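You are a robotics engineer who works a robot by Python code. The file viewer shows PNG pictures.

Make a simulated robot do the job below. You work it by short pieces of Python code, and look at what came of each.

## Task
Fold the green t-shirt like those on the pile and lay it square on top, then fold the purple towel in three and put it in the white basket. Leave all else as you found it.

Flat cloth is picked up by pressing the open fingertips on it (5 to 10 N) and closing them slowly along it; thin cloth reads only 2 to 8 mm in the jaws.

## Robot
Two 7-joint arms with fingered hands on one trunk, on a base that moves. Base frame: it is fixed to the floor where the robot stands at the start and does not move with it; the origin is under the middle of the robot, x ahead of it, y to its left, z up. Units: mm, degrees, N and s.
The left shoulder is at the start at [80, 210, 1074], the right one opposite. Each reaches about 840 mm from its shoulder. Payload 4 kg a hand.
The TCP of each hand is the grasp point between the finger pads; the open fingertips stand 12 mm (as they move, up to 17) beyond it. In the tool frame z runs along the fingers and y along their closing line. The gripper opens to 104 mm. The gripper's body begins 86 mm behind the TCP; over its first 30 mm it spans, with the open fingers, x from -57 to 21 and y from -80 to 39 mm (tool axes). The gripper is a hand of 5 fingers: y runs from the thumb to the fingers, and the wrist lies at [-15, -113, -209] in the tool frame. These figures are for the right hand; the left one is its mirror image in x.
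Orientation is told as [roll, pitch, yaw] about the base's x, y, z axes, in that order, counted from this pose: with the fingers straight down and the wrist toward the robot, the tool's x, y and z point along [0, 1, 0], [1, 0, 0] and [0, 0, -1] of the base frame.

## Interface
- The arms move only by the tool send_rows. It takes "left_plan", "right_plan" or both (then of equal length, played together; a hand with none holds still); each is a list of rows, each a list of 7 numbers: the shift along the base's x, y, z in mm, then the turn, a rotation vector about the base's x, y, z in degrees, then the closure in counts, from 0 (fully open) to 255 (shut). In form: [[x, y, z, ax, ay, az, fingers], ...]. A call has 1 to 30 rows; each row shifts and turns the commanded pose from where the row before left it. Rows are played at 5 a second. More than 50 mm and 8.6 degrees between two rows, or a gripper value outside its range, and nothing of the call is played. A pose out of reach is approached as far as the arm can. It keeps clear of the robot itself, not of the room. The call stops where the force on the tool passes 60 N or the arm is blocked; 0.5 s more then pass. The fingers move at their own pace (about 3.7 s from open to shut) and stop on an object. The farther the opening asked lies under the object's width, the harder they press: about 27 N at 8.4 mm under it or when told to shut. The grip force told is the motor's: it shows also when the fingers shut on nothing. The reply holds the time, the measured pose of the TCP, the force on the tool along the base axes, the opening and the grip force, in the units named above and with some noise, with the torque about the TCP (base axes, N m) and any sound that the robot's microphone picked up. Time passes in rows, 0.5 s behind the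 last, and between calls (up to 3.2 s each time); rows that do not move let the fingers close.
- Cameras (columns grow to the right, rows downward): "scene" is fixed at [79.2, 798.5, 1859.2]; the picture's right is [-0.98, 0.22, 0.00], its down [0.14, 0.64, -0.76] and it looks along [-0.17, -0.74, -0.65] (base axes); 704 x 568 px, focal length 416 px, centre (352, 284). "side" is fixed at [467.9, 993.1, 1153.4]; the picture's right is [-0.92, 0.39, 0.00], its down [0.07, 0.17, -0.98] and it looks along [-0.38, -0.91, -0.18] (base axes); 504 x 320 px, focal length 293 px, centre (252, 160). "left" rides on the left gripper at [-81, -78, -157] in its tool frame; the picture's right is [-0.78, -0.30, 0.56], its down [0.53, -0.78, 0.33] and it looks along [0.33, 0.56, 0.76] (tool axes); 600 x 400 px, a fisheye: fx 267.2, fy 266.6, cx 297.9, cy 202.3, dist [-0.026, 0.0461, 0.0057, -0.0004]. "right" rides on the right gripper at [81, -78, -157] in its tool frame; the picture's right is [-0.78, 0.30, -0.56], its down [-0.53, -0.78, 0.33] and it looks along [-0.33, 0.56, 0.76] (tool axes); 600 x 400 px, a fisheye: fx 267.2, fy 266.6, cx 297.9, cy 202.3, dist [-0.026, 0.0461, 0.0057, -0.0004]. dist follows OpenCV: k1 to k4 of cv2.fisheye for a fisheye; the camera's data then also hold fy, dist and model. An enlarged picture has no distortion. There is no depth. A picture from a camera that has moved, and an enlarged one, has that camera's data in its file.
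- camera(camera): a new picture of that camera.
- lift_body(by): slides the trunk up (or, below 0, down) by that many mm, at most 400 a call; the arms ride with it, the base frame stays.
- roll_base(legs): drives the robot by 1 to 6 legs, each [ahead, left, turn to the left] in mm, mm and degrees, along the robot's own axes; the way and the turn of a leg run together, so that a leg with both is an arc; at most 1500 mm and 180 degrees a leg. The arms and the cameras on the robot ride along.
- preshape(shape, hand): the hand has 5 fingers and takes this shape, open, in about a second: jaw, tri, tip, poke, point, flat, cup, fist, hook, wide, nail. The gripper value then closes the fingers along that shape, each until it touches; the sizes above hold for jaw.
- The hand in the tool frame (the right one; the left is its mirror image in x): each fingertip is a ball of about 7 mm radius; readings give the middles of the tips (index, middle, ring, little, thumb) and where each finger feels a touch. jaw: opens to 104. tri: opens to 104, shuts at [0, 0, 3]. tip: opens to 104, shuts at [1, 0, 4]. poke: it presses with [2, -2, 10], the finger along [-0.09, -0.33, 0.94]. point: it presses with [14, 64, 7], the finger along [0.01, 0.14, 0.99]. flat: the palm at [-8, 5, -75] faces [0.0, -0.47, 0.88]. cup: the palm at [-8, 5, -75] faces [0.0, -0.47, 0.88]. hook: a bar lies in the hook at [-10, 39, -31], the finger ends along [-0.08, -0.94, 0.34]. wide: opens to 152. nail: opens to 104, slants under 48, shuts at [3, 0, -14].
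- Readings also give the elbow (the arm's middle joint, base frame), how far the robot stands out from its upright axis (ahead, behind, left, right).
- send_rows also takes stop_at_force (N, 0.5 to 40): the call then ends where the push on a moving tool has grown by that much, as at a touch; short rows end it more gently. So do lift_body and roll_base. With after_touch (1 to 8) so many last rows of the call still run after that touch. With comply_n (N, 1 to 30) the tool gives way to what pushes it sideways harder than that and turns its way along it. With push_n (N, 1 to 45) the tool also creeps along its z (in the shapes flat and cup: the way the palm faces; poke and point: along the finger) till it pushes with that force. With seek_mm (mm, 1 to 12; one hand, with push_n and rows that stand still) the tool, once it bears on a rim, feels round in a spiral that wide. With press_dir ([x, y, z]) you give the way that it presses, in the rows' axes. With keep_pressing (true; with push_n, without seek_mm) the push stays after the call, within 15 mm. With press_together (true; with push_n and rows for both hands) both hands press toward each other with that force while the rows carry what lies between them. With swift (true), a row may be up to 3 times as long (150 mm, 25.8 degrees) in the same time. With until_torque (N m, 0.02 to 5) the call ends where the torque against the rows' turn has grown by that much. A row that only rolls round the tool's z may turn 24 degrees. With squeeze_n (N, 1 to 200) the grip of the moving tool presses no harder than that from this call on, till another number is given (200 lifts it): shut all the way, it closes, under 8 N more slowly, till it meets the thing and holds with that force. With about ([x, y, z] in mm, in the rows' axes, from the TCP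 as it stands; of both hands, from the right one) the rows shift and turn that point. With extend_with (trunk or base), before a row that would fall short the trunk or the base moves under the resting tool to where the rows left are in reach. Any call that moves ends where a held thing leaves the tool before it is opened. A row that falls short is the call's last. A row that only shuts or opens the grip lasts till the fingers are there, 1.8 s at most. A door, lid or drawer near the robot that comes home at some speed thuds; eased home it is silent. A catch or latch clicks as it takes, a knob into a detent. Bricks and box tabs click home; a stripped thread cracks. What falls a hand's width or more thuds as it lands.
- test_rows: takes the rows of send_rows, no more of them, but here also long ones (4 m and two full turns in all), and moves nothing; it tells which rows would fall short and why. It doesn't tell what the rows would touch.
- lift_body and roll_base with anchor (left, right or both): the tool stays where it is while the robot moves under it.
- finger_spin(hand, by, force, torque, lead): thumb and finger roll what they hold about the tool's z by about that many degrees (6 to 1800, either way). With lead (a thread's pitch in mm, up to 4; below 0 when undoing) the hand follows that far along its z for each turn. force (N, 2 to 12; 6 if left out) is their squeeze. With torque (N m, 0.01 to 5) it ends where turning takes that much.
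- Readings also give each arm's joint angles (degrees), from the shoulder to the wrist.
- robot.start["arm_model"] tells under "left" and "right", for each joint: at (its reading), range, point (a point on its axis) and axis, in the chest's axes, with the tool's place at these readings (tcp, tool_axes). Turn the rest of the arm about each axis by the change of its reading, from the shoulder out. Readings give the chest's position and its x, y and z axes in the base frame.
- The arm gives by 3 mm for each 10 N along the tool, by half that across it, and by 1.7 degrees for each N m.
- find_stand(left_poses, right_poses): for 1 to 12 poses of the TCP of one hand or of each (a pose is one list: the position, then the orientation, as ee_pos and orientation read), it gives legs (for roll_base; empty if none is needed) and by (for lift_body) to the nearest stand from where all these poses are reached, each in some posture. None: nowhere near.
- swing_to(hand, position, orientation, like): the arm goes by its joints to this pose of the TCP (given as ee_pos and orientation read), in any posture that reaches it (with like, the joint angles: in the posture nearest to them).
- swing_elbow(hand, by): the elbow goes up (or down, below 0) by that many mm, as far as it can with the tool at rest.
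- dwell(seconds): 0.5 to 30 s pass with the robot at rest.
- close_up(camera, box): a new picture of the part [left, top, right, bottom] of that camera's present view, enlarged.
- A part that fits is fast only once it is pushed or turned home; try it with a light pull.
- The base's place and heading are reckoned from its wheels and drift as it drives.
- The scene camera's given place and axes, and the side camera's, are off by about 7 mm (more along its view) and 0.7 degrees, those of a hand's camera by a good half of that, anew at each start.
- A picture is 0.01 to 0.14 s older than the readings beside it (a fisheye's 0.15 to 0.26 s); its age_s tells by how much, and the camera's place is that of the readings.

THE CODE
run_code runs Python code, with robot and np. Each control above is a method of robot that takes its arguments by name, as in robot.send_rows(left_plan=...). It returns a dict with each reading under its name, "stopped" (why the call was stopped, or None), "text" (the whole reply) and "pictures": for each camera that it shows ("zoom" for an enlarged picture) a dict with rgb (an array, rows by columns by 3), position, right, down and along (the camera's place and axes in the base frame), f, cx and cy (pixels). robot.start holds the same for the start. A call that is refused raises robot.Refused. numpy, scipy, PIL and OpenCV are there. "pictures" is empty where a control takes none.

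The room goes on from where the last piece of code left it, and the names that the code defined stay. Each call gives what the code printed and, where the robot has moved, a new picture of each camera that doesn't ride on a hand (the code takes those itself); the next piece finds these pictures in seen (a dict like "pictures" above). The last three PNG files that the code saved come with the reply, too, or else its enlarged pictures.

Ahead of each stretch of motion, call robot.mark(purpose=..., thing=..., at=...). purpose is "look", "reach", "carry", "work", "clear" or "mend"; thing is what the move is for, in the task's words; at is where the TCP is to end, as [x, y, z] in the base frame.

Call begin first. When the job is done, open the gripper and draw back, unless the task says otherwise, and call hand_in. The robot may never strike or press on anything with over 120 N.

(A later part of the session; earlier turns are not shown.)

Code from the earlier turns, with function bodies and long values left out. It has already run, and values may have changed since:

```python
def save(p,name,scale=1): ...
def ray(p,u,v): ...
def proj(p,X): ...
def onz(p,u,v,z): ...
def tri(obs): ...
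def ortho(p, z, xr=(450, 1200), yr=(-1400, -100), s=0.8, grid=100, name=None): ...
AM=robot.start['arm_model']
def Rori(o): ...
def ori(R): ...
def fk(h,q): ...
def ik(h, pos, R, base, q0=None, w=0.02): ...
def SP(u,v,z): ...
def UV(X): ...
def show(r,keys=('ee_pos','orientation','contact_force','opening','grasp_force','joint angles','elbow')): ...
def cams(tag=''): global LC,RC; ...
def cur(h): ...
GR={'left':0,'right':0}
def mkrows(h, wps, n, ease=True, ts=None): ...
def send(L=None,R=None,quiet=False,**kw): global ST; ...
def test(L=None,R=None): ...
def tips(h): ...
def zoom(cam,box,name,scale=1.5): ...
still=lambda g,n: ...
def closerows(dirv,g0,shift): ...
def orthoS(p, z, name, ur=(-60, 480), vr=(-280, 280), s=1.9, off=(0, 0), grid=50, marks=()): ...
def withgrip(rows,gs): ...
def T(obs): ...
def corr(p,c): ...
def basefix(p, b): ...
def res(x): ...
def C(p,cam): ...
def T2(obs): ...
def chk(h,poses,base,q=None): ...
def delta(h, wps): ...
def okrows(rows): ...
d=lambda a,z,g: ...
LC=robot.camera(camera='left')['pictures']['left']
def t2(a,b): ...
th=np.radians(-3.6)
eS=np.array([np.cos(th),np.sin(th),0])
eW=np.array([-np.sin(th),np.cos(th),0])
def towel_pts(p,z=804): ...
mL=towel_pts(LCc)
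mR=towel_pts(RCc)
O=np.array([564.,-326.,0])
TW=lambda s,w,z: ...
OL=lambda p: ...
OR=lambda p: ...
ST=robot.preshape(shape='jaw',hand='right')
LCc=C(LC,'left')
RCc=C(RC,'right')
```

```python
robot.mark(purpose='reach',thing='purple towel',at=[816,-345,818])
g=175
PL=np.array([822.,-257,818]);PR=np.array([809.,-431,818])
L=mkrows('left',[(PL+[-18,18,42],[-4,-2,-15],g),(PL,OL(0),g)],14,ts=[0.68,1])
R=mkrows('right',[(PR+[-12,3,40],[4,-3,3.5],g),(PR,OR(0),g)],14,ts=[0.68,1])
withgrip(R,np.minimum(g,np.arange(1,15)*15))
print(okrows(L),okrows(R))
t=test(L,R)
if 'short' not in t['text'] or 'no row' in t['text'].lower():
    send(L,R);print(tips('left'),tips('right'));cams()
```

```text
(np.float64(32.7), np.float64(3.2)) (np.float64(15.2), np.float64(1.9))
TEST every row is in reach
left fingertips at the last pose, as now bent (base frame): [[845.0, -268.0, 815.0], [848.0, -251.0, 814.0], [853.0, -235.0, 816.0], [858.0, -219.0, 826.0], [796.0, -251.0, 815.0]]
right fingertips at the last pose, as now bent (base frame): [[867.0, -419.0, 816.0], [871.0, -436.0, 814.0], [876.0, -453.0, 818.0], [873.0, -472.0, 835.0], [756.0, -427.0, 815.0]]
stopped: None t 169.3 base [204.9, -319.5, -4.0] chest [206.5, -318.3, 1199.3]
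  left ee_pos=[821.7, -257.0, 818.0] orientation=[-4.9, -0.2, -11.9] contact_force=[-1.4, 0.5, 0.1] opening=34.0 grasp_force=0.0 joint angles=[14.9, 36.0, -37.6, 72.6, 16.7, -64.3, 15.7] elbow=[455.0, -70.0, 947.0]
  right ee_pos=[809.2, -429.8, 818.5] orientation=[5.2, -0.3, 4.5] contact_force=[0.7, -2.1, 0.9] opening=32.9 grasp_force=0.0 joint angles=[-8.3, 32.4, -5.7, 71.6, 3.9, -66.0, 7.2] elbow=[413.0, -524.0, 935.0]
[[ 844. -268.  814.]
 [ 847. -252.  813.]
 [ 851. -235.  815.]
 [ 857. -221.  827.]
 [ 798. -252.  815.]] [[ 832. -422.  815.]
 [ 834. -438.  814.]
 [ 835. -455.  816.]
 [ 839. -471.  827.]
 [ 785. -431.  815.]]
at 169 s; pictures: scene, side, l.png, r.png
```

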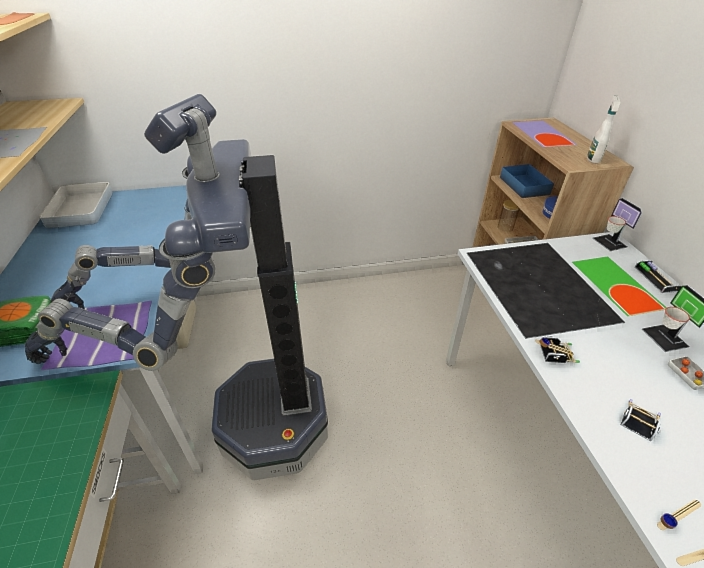

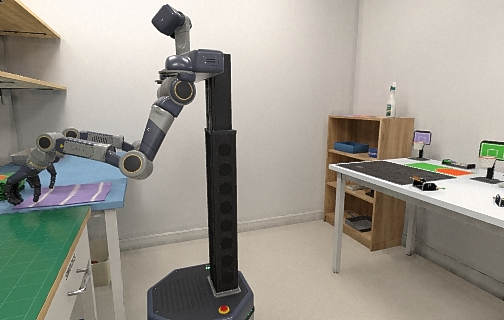

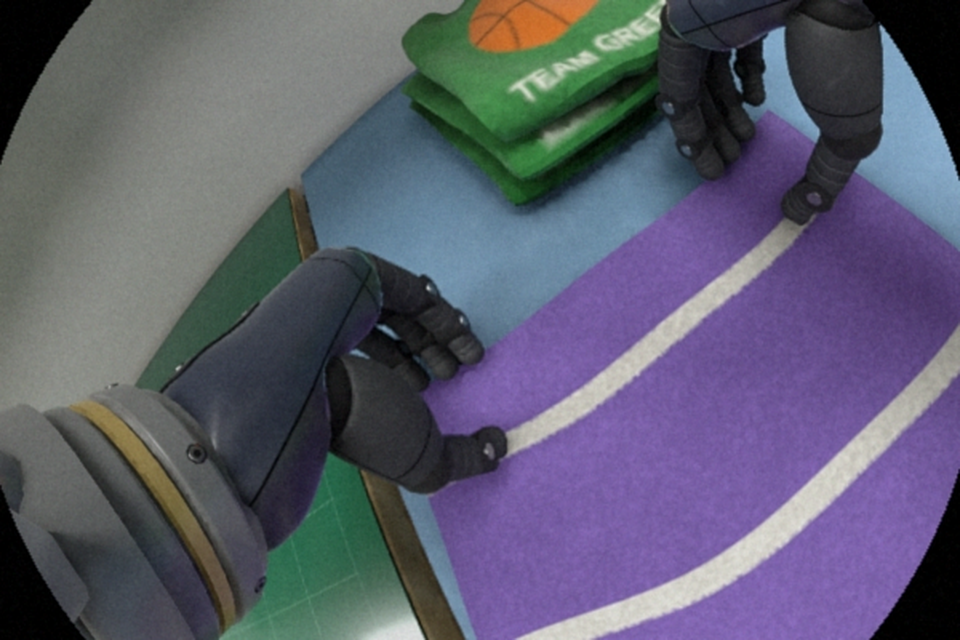

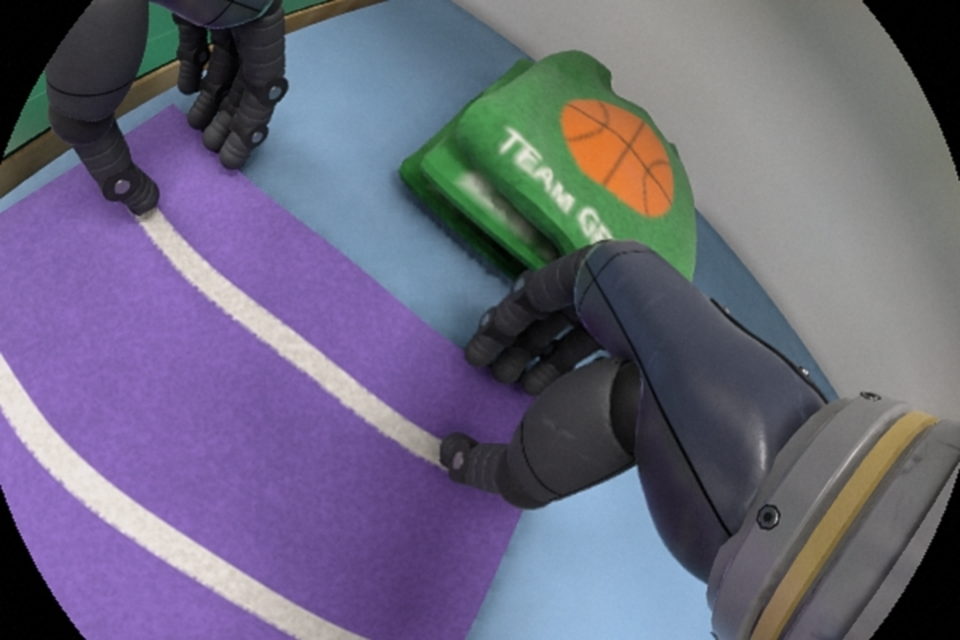

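```python
robot.mark(purpose='work',thing='purple towel',at=[803,-344,813])
send(still(g,5),still(g,5),push_n=7)
dl=-Rori(OL(0))[:,1];dr=-Rori(OR(0))[:,1]
send(closerows(dl,g,13),closerows(dr,g,13),push_n=7)
print(tips('left'),tips('right'));cams()
zs=zoom('side',[0,160,84,244],'zs.png',1.5)
```

```text
stopped: None t 170.8 base [204.9, -319.5, -4.0] chest [204.4, -318.3, 1199.4]
  left ee_pos=[822.1, -257.1, 814.1] orientation=[-4.8, -0.6, -11.9] contact_force=[-1.6, 0.9, 6.6] opening=33.8 grasp_force=0.0 joint angles=[14.7, 35.8, -37.6, 71.7, 16.4, -63.1, 15.6] elbow=[454.0, -71.0, 947.0]
  right ee_pos=[809.6, -429.8, 814.8] orientation=[5.1, -0.7, 4.5] contact_force=[1.6, -0.7, 7.1] opening=33.3 grasp_force=0.0 joint angles=[-8.3, 32.3, -5.7, 70.7, 3.8, -64.8, 7.2] elbow=[412.0, -524.0, 935.0]
stopped: None t 173.1 base [204.9, -319.5, -4.0] chest [204.7, -318.4, 1199.3]
  left ee_pos=[810.4, -256.3, 812.9] orientation=[-4.8, -0.7, -11.6] contact_force=[1.1, -0.9, 7.4] opening=9.3 grasp_force=26.5 joint angles=[15.7, 33.4, -37.8, 75.0, 15.1, -64.0, 15.9] elbow=[443.0, -71.1, 940.0]
  right ee_pos=[797.5, -430.2, 814.1] orientation=[5.1, -0.8, 4.5] contact_force=[3.4, -1.9, 6.8] opening=8.5 grasp_force=27.3 joint angles=[-8.3, 29.8, -5.8, 74.1, 3.6, -65.6, 7.3] elbow=[401.0, -525.0, 929.0]
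[[ 821. -267.  809.]
 [ 823. -248.  809.]
 [ 823. -232.  811.]
 [ 829. -216.  821.]
 [ 808. -259.  814.]] [[ 809. -419.  811.]
 [ 809. -439.  810.]
 [ 807. -457.  812.]
 [ 810. -473.  822.]
 [ 795. -429.  816.]]
at 173 s; pictures: scene, side, l.png, r.png, zs.png
```

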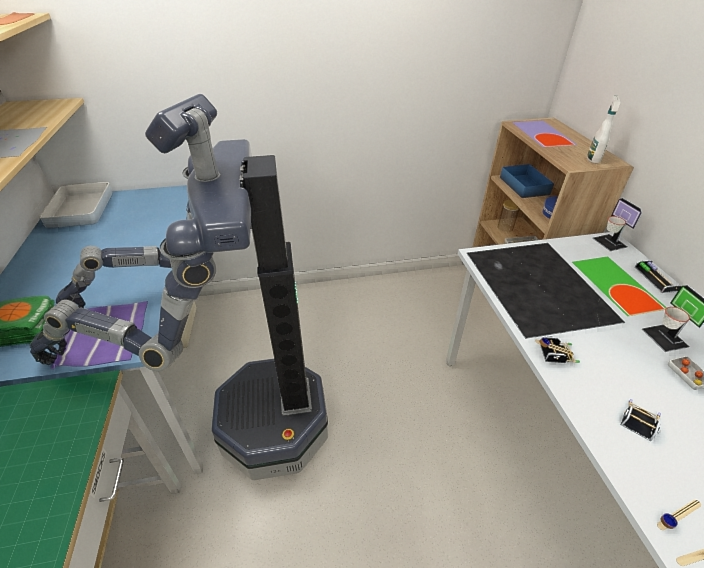

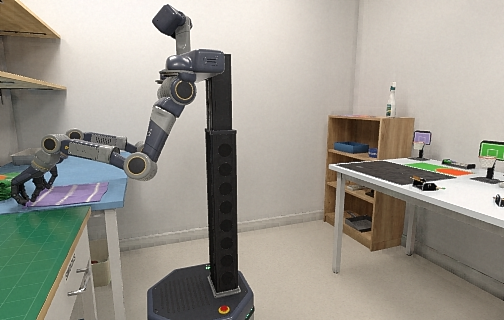

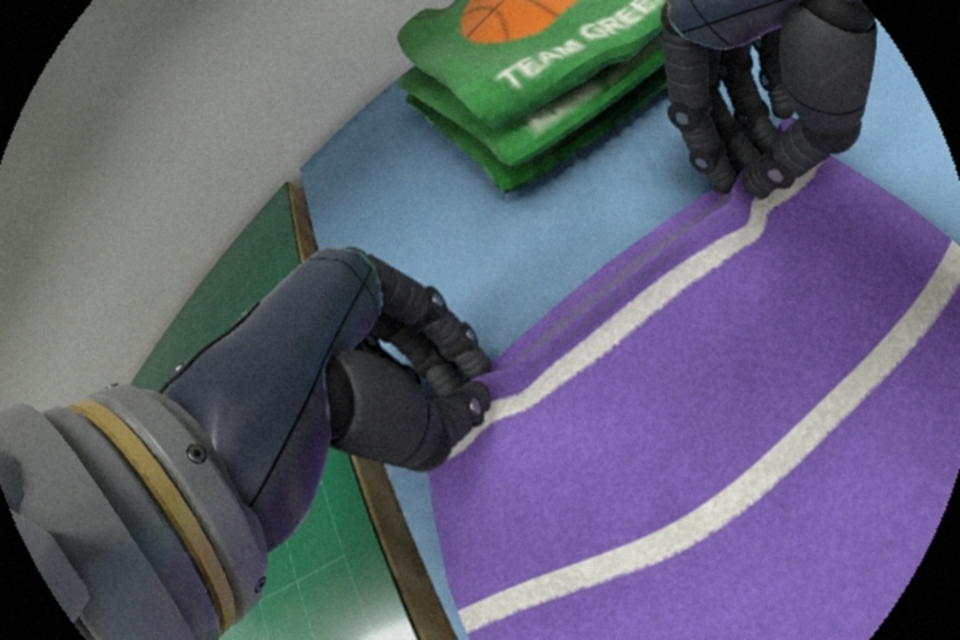

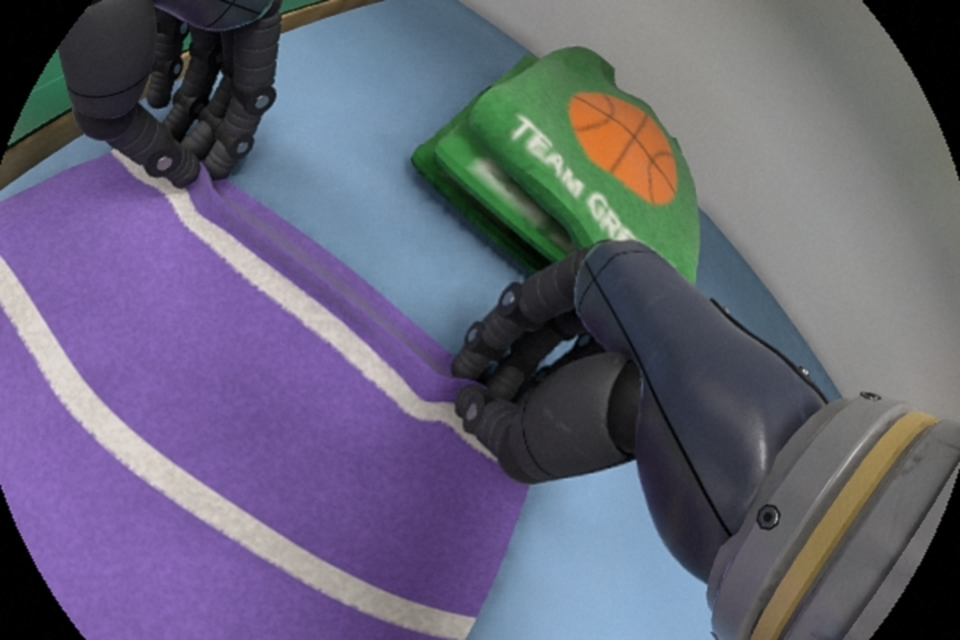

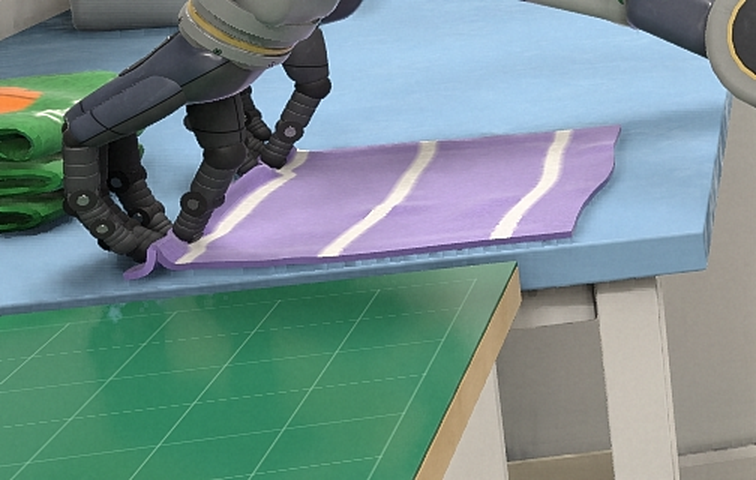

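```python
LCc=C(LC,'left');RCc=C(RC,'right')
ortho(LCc,804,(500,950),(-560,-110),2,50,'o1.png')
ortho(RCc,804,(500,950),(-560,-110),2,50,'o2.png')
print(ST['text'])
```

```text
time: 173.1
left_ee_pos: [810.4, -256.3, 812.9]
left_orientation: [-4.8, -0.7, -11.6]
left_contact_force: [1.1, -0.9, 7.4]
left_mean force: [1.23, -1.6, 7.54]
left_wrist_torque: [-0.04, -0.4, 0.1]
left_opening: 9.3
left_grasp_force: 26.5
left_shape: jaw
left_fingertips: [[-8.3, 13.0, 4.4], [11.1, 10.4, 3.1], [26.7, 7.5, 0.1], [42.7, 9.7, -11.7], [-2.9, -1.8, -0.8]]
left_joint angles: [15.7, 33.4, -37.8, 75.0, 15.1, -64.0, 15.9]
left_elbow: [443.0, -71.1, 940.0]
right_ee_pos: [797.5, -430.2, 814.1]
right_orientation: [5.1, -0.8, 4.5]
right_contact_force: [3.4, -1.9, 6.8]
right_mean force: [3.75, -1.63, 7.47]
right_wrist_torque: [0.44, 0.43, 0.25]
right_opening: 8.5
right_grasp_force: 27.3
right_shape: jaw
right_fingertips: [[10.3, 11.9, 3.8], [-9.8, 11.0, 3.3], [-27.1, 7.0, -0.5], [-42.7, 9.3, -11.7], [1.3, -2.5, -1.4]]
right_joint angles: [-8.3, 29.8, -5.8, 74.1, 3.6, -65.6, 7.3]
right_elbow: [401.0, -525.0, 929.0]
left joints allow a turn about the tool's z of: [90.0, -110.0]
right joints allow a turn about the tool's z of: [100.0, -100.0]
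trunk travel left (down, up): [-575.0, 265.0]
robot x, y, heading: [204.9, -319.5, -4.0]
stands out: [660.0, 270.0, 330.0, 280.0]
chest position: [204.7, -318.4, 1199.3]
chest axes: [[0.9978, -0.0657, -0.0014], [0.0657, 0.9978, 0.0], [0.0014, -0.0001, 1.0]]
at 173 s; pictures: o1.png, o2.png
```

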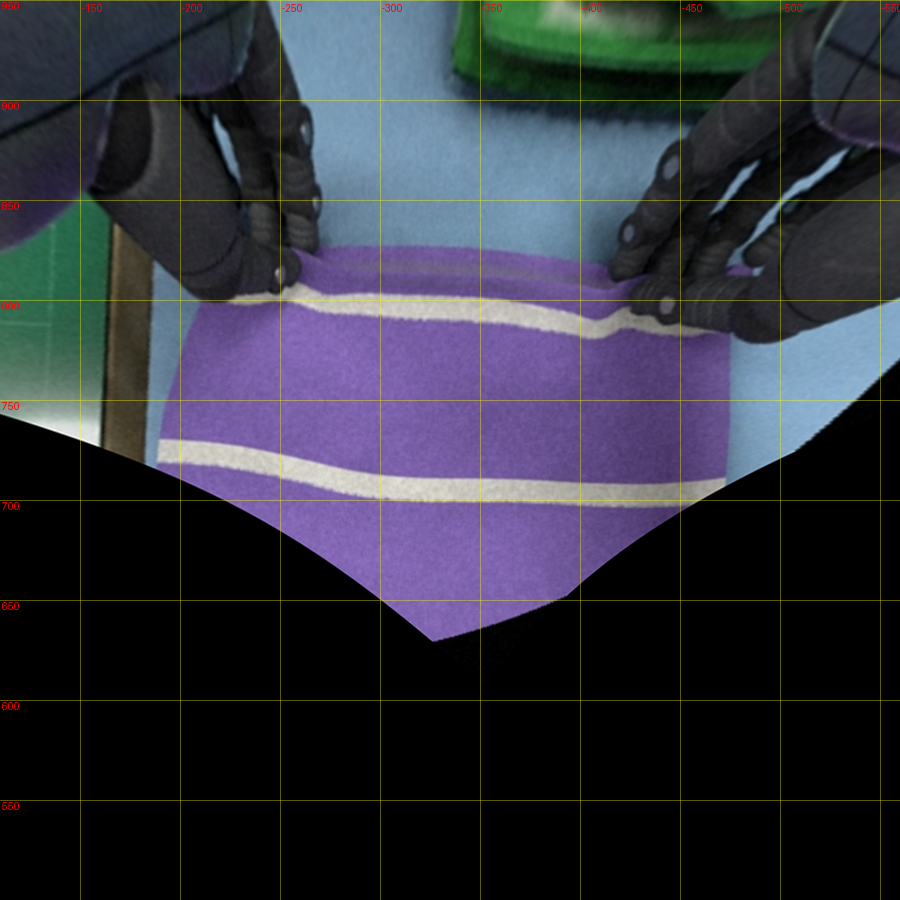

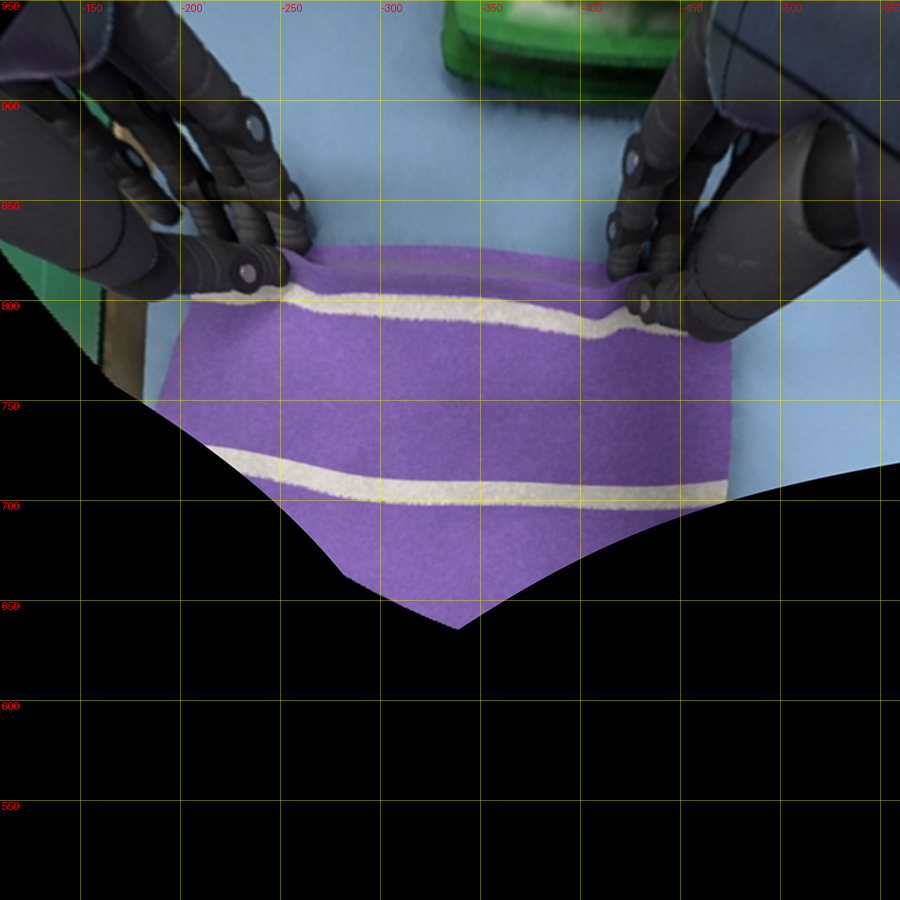

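```python
pl,_=cur('left');pr,_=cur('right')
robot.mark(purpose='work',thing='purple towel',at=[700,-337,830])
def path(p,O_,pts): return [(np.array([p[0],p[1],0])+eS*d+np.array([0,0,z]),O_(pt),255) for d,z,pt in pts]
pts=[(-14,838,-8),(-48,864,-25),(-88,852,-40),(-103,830,-45)]
L=mkrows('left',path(pl,OL,pts),14);R=mkrows('right',path(pr,OR,pts),14)
print(okrows(L),okrows(R));t=test(L,R)
if 'every row' in t['text']:
    send(L,R);print(tips('left'),tips('right'));cams()
    zs=zoom('side',[10,160,94,244],'zs.png',1.8)
```

```text
(np.float64(11.9), np.float64(4.6)) (np.float64(11.9), np.float64(4.6))
TEST every row is in reach
left fingertips at the last pose, as now bent (base frame): [[716.0, -259.0, 830.0], [718.0, -240.0, 828.0], [718.0, -224.0, 827.0], [716.0, -206.0, 836.0], [702.0, -251.0, 823.0]]
right fingertips at the last pose, as now bent (base frame): [[703.0, -413.0, 832.0], [705.0, -433.0, 831.0], [702.0, -450.0, 829.0], [697.0, -467.0, 838.0], [691.0, -422.0, 825.0]]
stopped: None t 176.6 base [204.9, -319.5, -4.0] chest [204.4, -318.4, 1199.3]
  left ee_pos=[706.5, -248.8, 824.1] orientation=[-4.8, -44.3, -12.0] contact_force=[-5.2, 0.0, -1.1] opening=5.5 grasp_force=27.0 joint angles=[-8.9, -15.1, -2.5, 97.2, 45.3, -1.0, -42.6] elbow=[202.0, -92.0, 915.0]
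  right ee_pos=[693.0, -424.0, 826.1] orientation=[5.0, -44.3, 4.5] contact_force=[1.6, -0.3, 0.1] opening=5.2 grasp_force=27.2 joint angles=[8.7, -15.3, -21.4, 96.8, -30.9, -1.2, 29.0] elbow=[173.0, -519.0, 915.0]
[[ 719. -252.  831.]
 [ 719. -240.  828.]
 [ 716. -223.  826.]
 [ 715. -205.  834.]
 [ 705. -252.  823.]] [[ 706. -421.  832.]
 [ 705. -433.  830.]
 [ 700. -451.  828.]
 [ 694. -467.  837.]
 [ 693. -426.  828.]]
at 177 s; pictures: scene, side, l.png, r.png, zs.png
```

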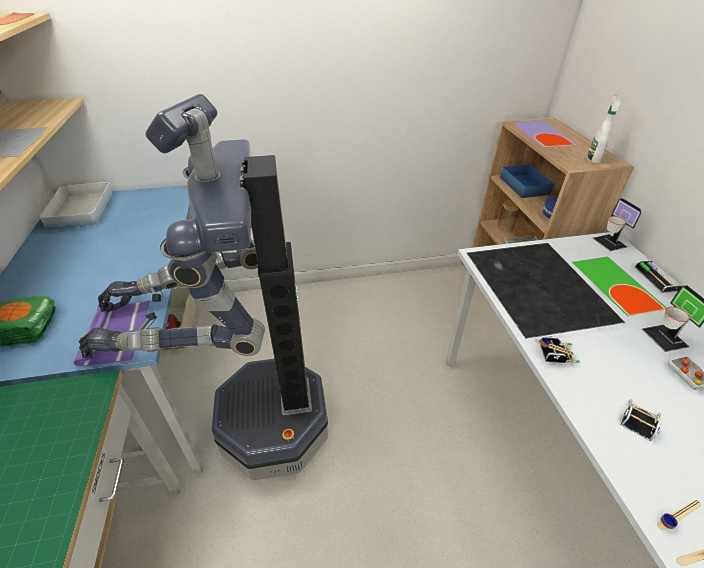

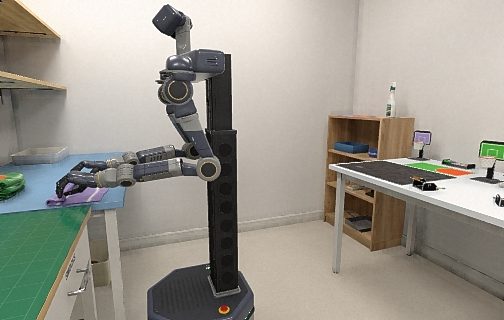

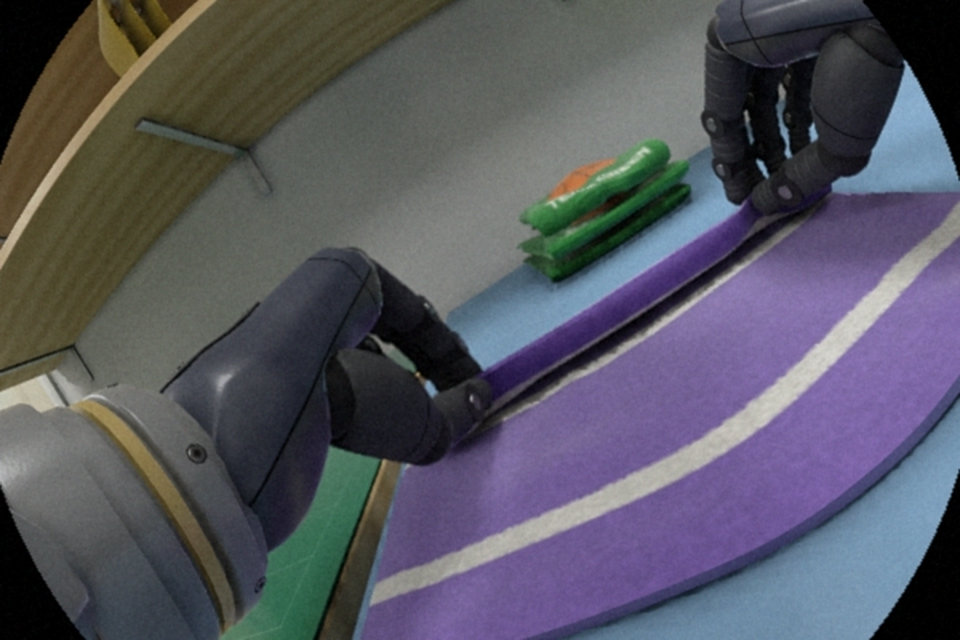

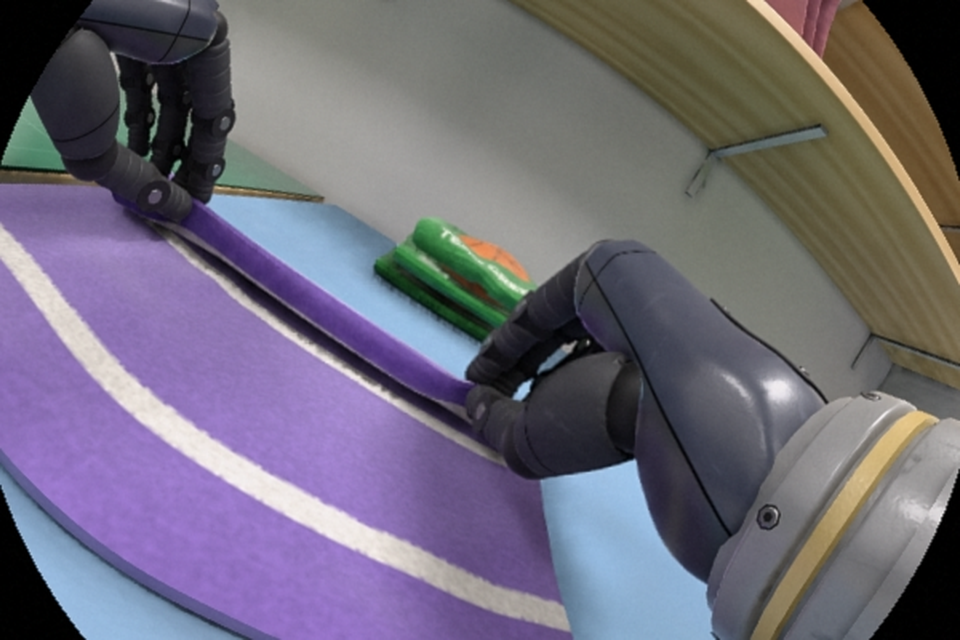

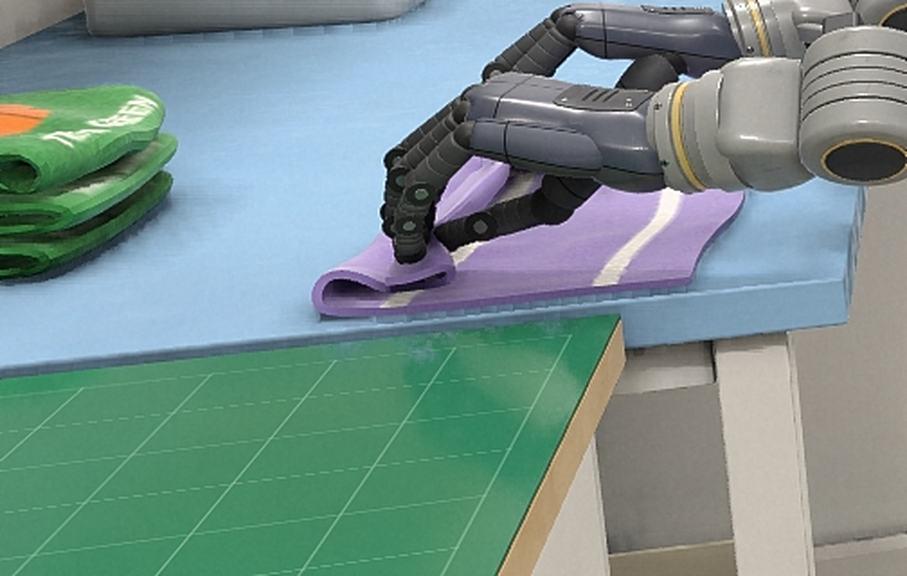

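```python
def onleft(p,u,v,sc,y0=-188,slope=-0.04):
    o,d=ray(p,u/sc,v/sc)
    # plane y = y0+slope*(x-576)
    n=np.array([-slope,1,0]);t=(y0-slope*576-n@o)/(n@d);return (o+t*d).round()
zc=C(zs,'side')
for n,(u,v) in dict(near=(692,282),stripe1=(605,286),stripe2=(393,304),fold=(312,297),foldtop=(340,270),foldbot=(335,315),loop=(454,272),dip=(385,288)).items(): print(n,onleft(zc,u,v,1.8))
LCc=C(LC,'left');RCc=C(RC,'right')
ortho(LCc,805,(500,950),(-560,-110),2,50,'o1.png')
zl=zoom('left',[400,40,600,240],'zl.png',1.5)
zr=zoom('right',[0,40,200,240],'zr.png',1.5)
```

```text
near [ 587. -188.  800.]
stripe1 [ 628. -190.  803.]
stripe2 [ 724. -194.  805.]
fold [ 759. -195.  813.]
foldtop [ 745. -195.  826.]
foldbot [ 750. -195.  802.]
loop [ 696. -193.  819.]
dip [ 727. -194.  814.]
at 177 s; pictures: o1.png, zl.png, zr.png
```

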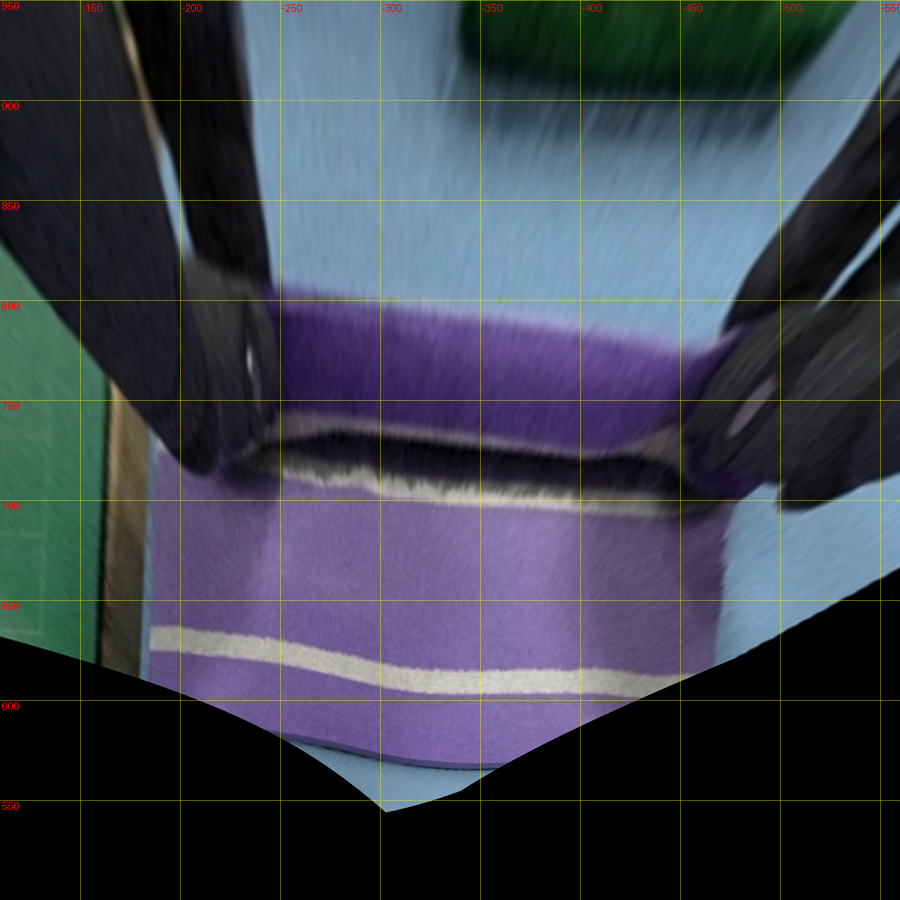

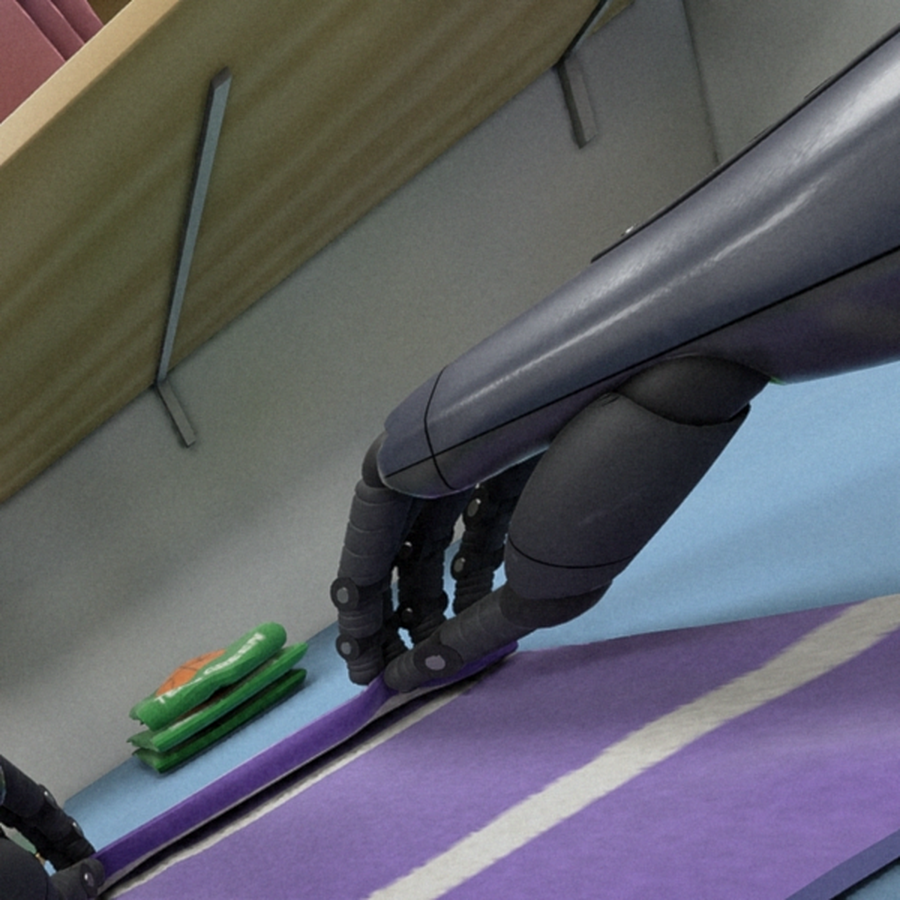

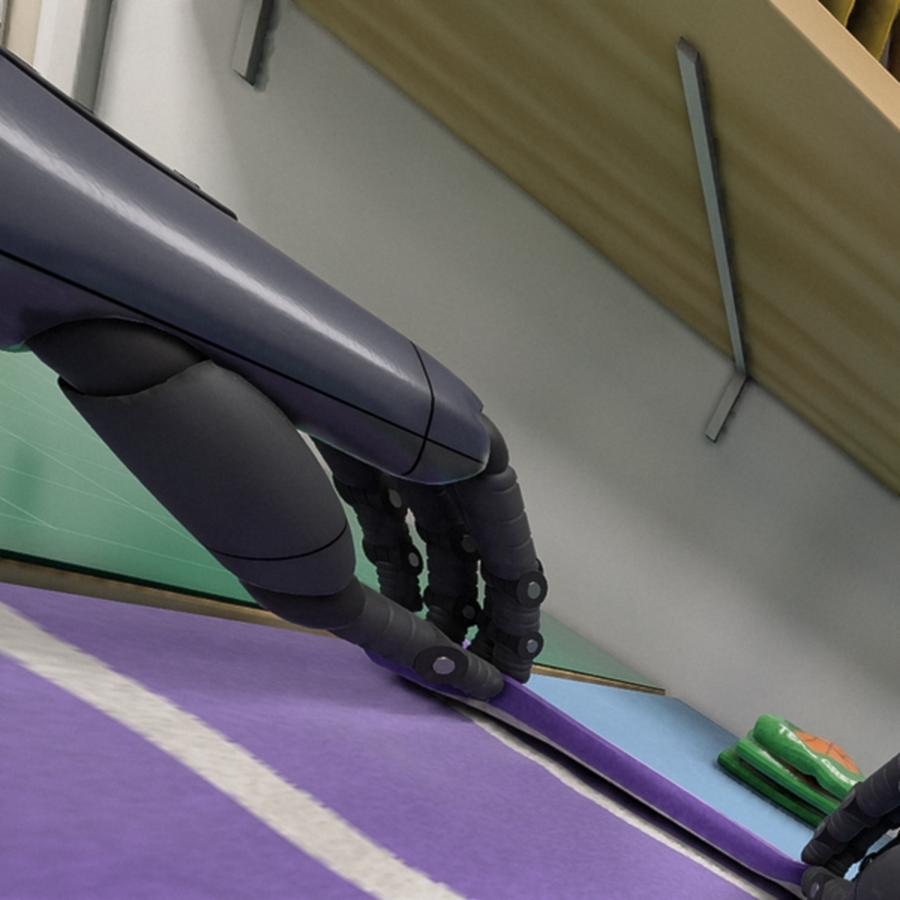

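```python
pl,_=cur('left');pr,_=cur('right')
def tcp_for(tip,o,g,thumb=False):
    y=104*(255-g)/255/2+7.5
    return np.array(tip,float)-Rori(o)@np.array([0,-y if thumb else y,3.5])
robot.mark(purpose='work',thing='purple towel',at=[700,-337,830])
def rel(p,O_):
    b=np.array([p[0],p[1],0.])
    return [(b+eS*12+[0,0,825],O_(-42),255),(tcp_for(b+eS*28+[0,0,831],O_(-10),150),O_(-10),150)]
L=mkrows('left',rel(pl,OL),11,ts=[0.25,1]);R=mkrows('right',rel(pr,OR),11,ts=[0.25,1])
gs=[255,255,235,222,209,196,183,170,158,150,150]
withgrip(L,gs);withgrip(R,gs)
print(okrows(L),okrows(R));t=test(L,R)
if 'every row' in t['text']:
    send(L,R);print(tips('left'),tips('right'));cams()
    zs=zoom('side',[10,160,94,244],'zs.png',1.8)
```

```text
(np.float64(4.8), np.float64(5.3)) (np.float64(4.8), np.float64(5.3))
TEST every row is in reach
left fingertips at the last pose, as now bent (base frame): [[719.0, -248.0, 828.0], [718.0, -236.0, 827.0], [716.0, -219.0, 828.0], [719.0, -202.0, 838.0], [704.0, -247.0, 829.0]]
right fingertips at the last pose, as now bent (base frame): [[707.0, -426.0, 827.0], [705.0, -438.0, 826.0], [700.0, -455.0, 828.0], [700.0, -471.0, 838.0], [692.0, -430.0, 830.0]]
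stopped: None t 179.2 base [204.9, -319.5, -4.0] chest [205.4, -318.2, 1200.0]
  left ee_pos=[705.1, -244.2, 829.3] orientation=[-4.9, -9.8, -11.1] contact_force=[-2.9, -1.6, 0.3] opening=42.9 grasp_force=0.0 joint angles=[38.9, 6.0, -53.1, 105.0, 2.6, -61.4, 9.7] elbow=[303.0, -90.0, 900.0]
  right ee_pos=[691.7, -428.2, 828.6] orientation=[4.8, -10.0, 4.2] contact_force=[1.8, -1.4, -0.3] opening=43.4 grasp_force=0.0 joint angles=[-13.3, 4.7, -3.3, 103.9, -2.6, -61.3, 10.2] elbow=[274.0, -532.9, 898.9]
[[ 731. -256.  831.]
 [ 736. -239.  829.]
 [ 739. -222.  833.]
 [ 742. -207.  842.]
 [ 676. -239.  822.]] [[ 721. -420.  830.]
 [ 722. -437.  829.]
 [ 723. -454.  832.]
 [ 723. -469.  841.]
 [ 664. -430.  820.]]
at 180 s; pictures: scene, side, l.png, r.png, zs.png
```

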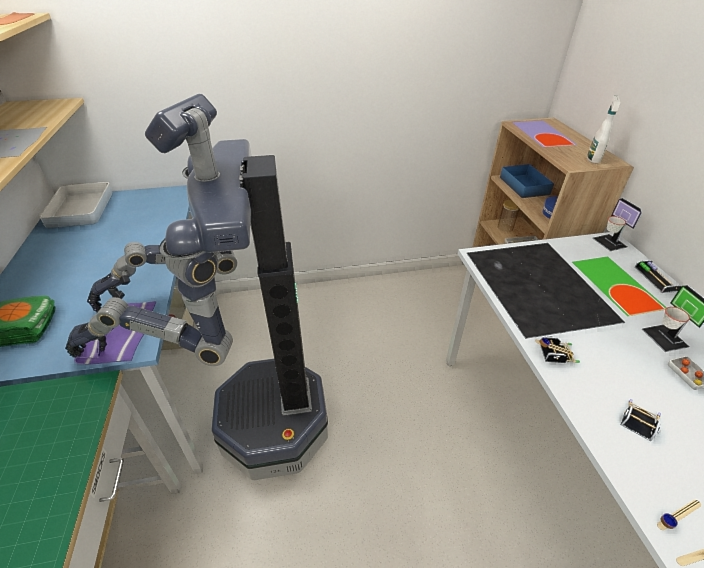

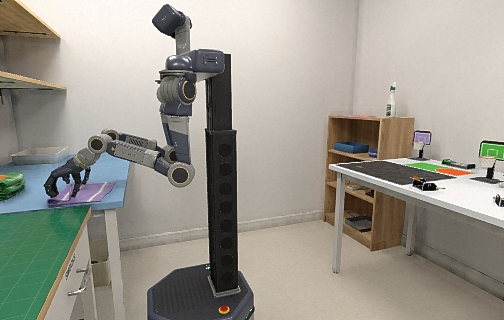

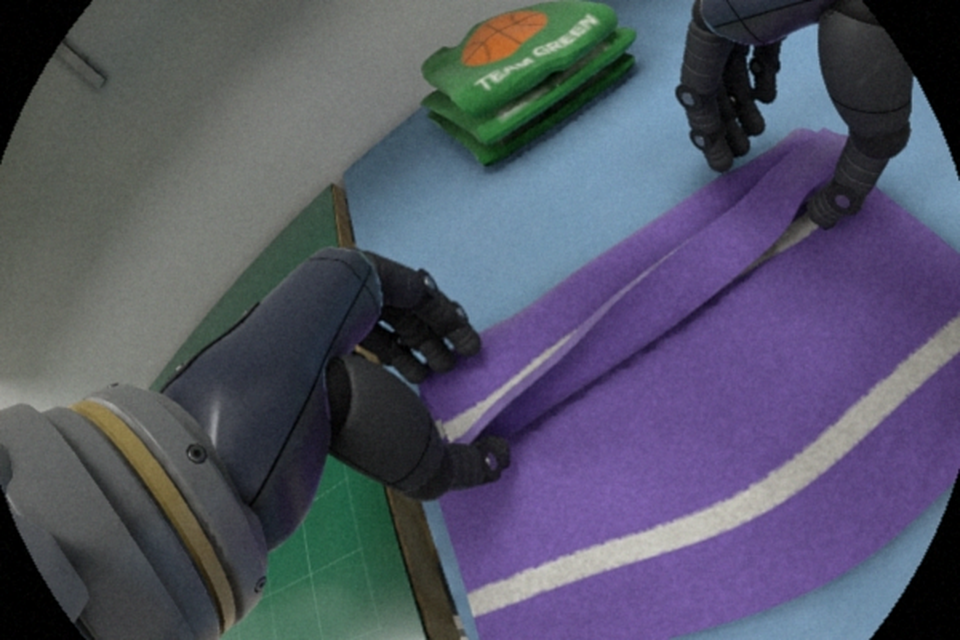

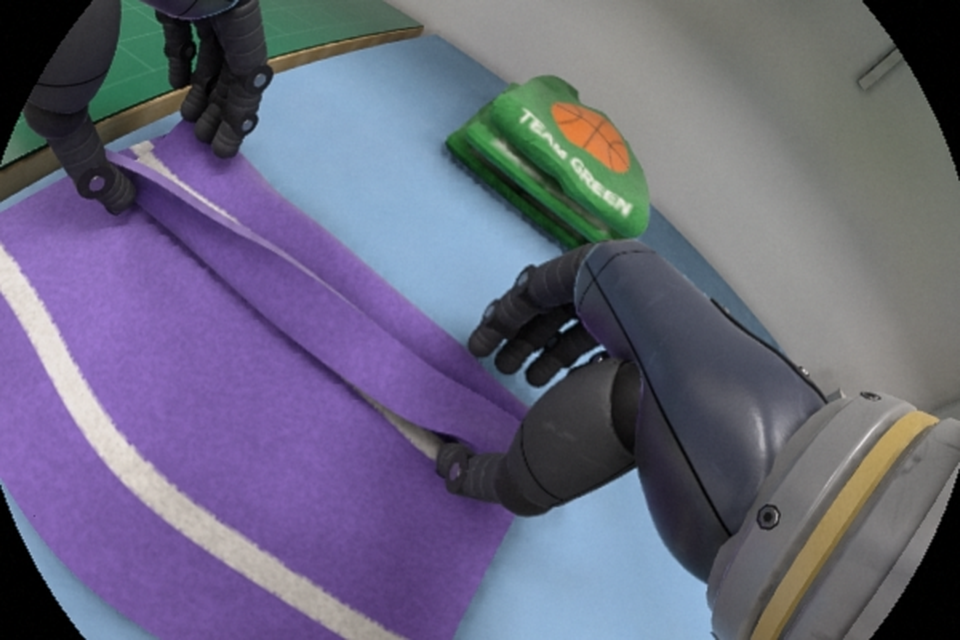

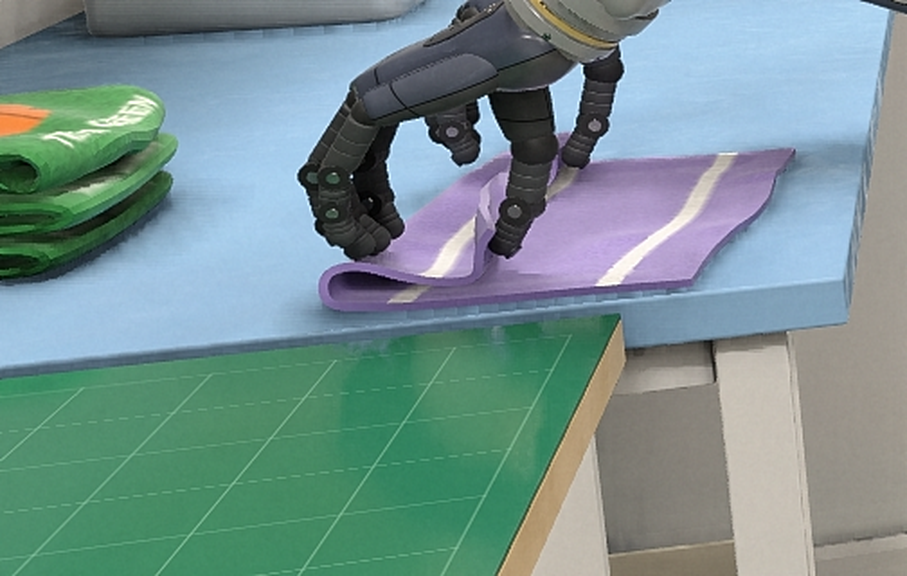

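```python
LCc=C(LC,'left');RCc=C(RC,'right')
ortho(LCc,808,(480,880),(-540,-140),2.2,50,'o1.png')
ortho(RCc,808,(480,880),(-540,-140),2.2,50,'o2.png')
zl=zoom('left',[380,30,600,250],'zl.png',1.5)
```

```text
at 180 s; pictures: o1.png, o2.png, zl.png
```

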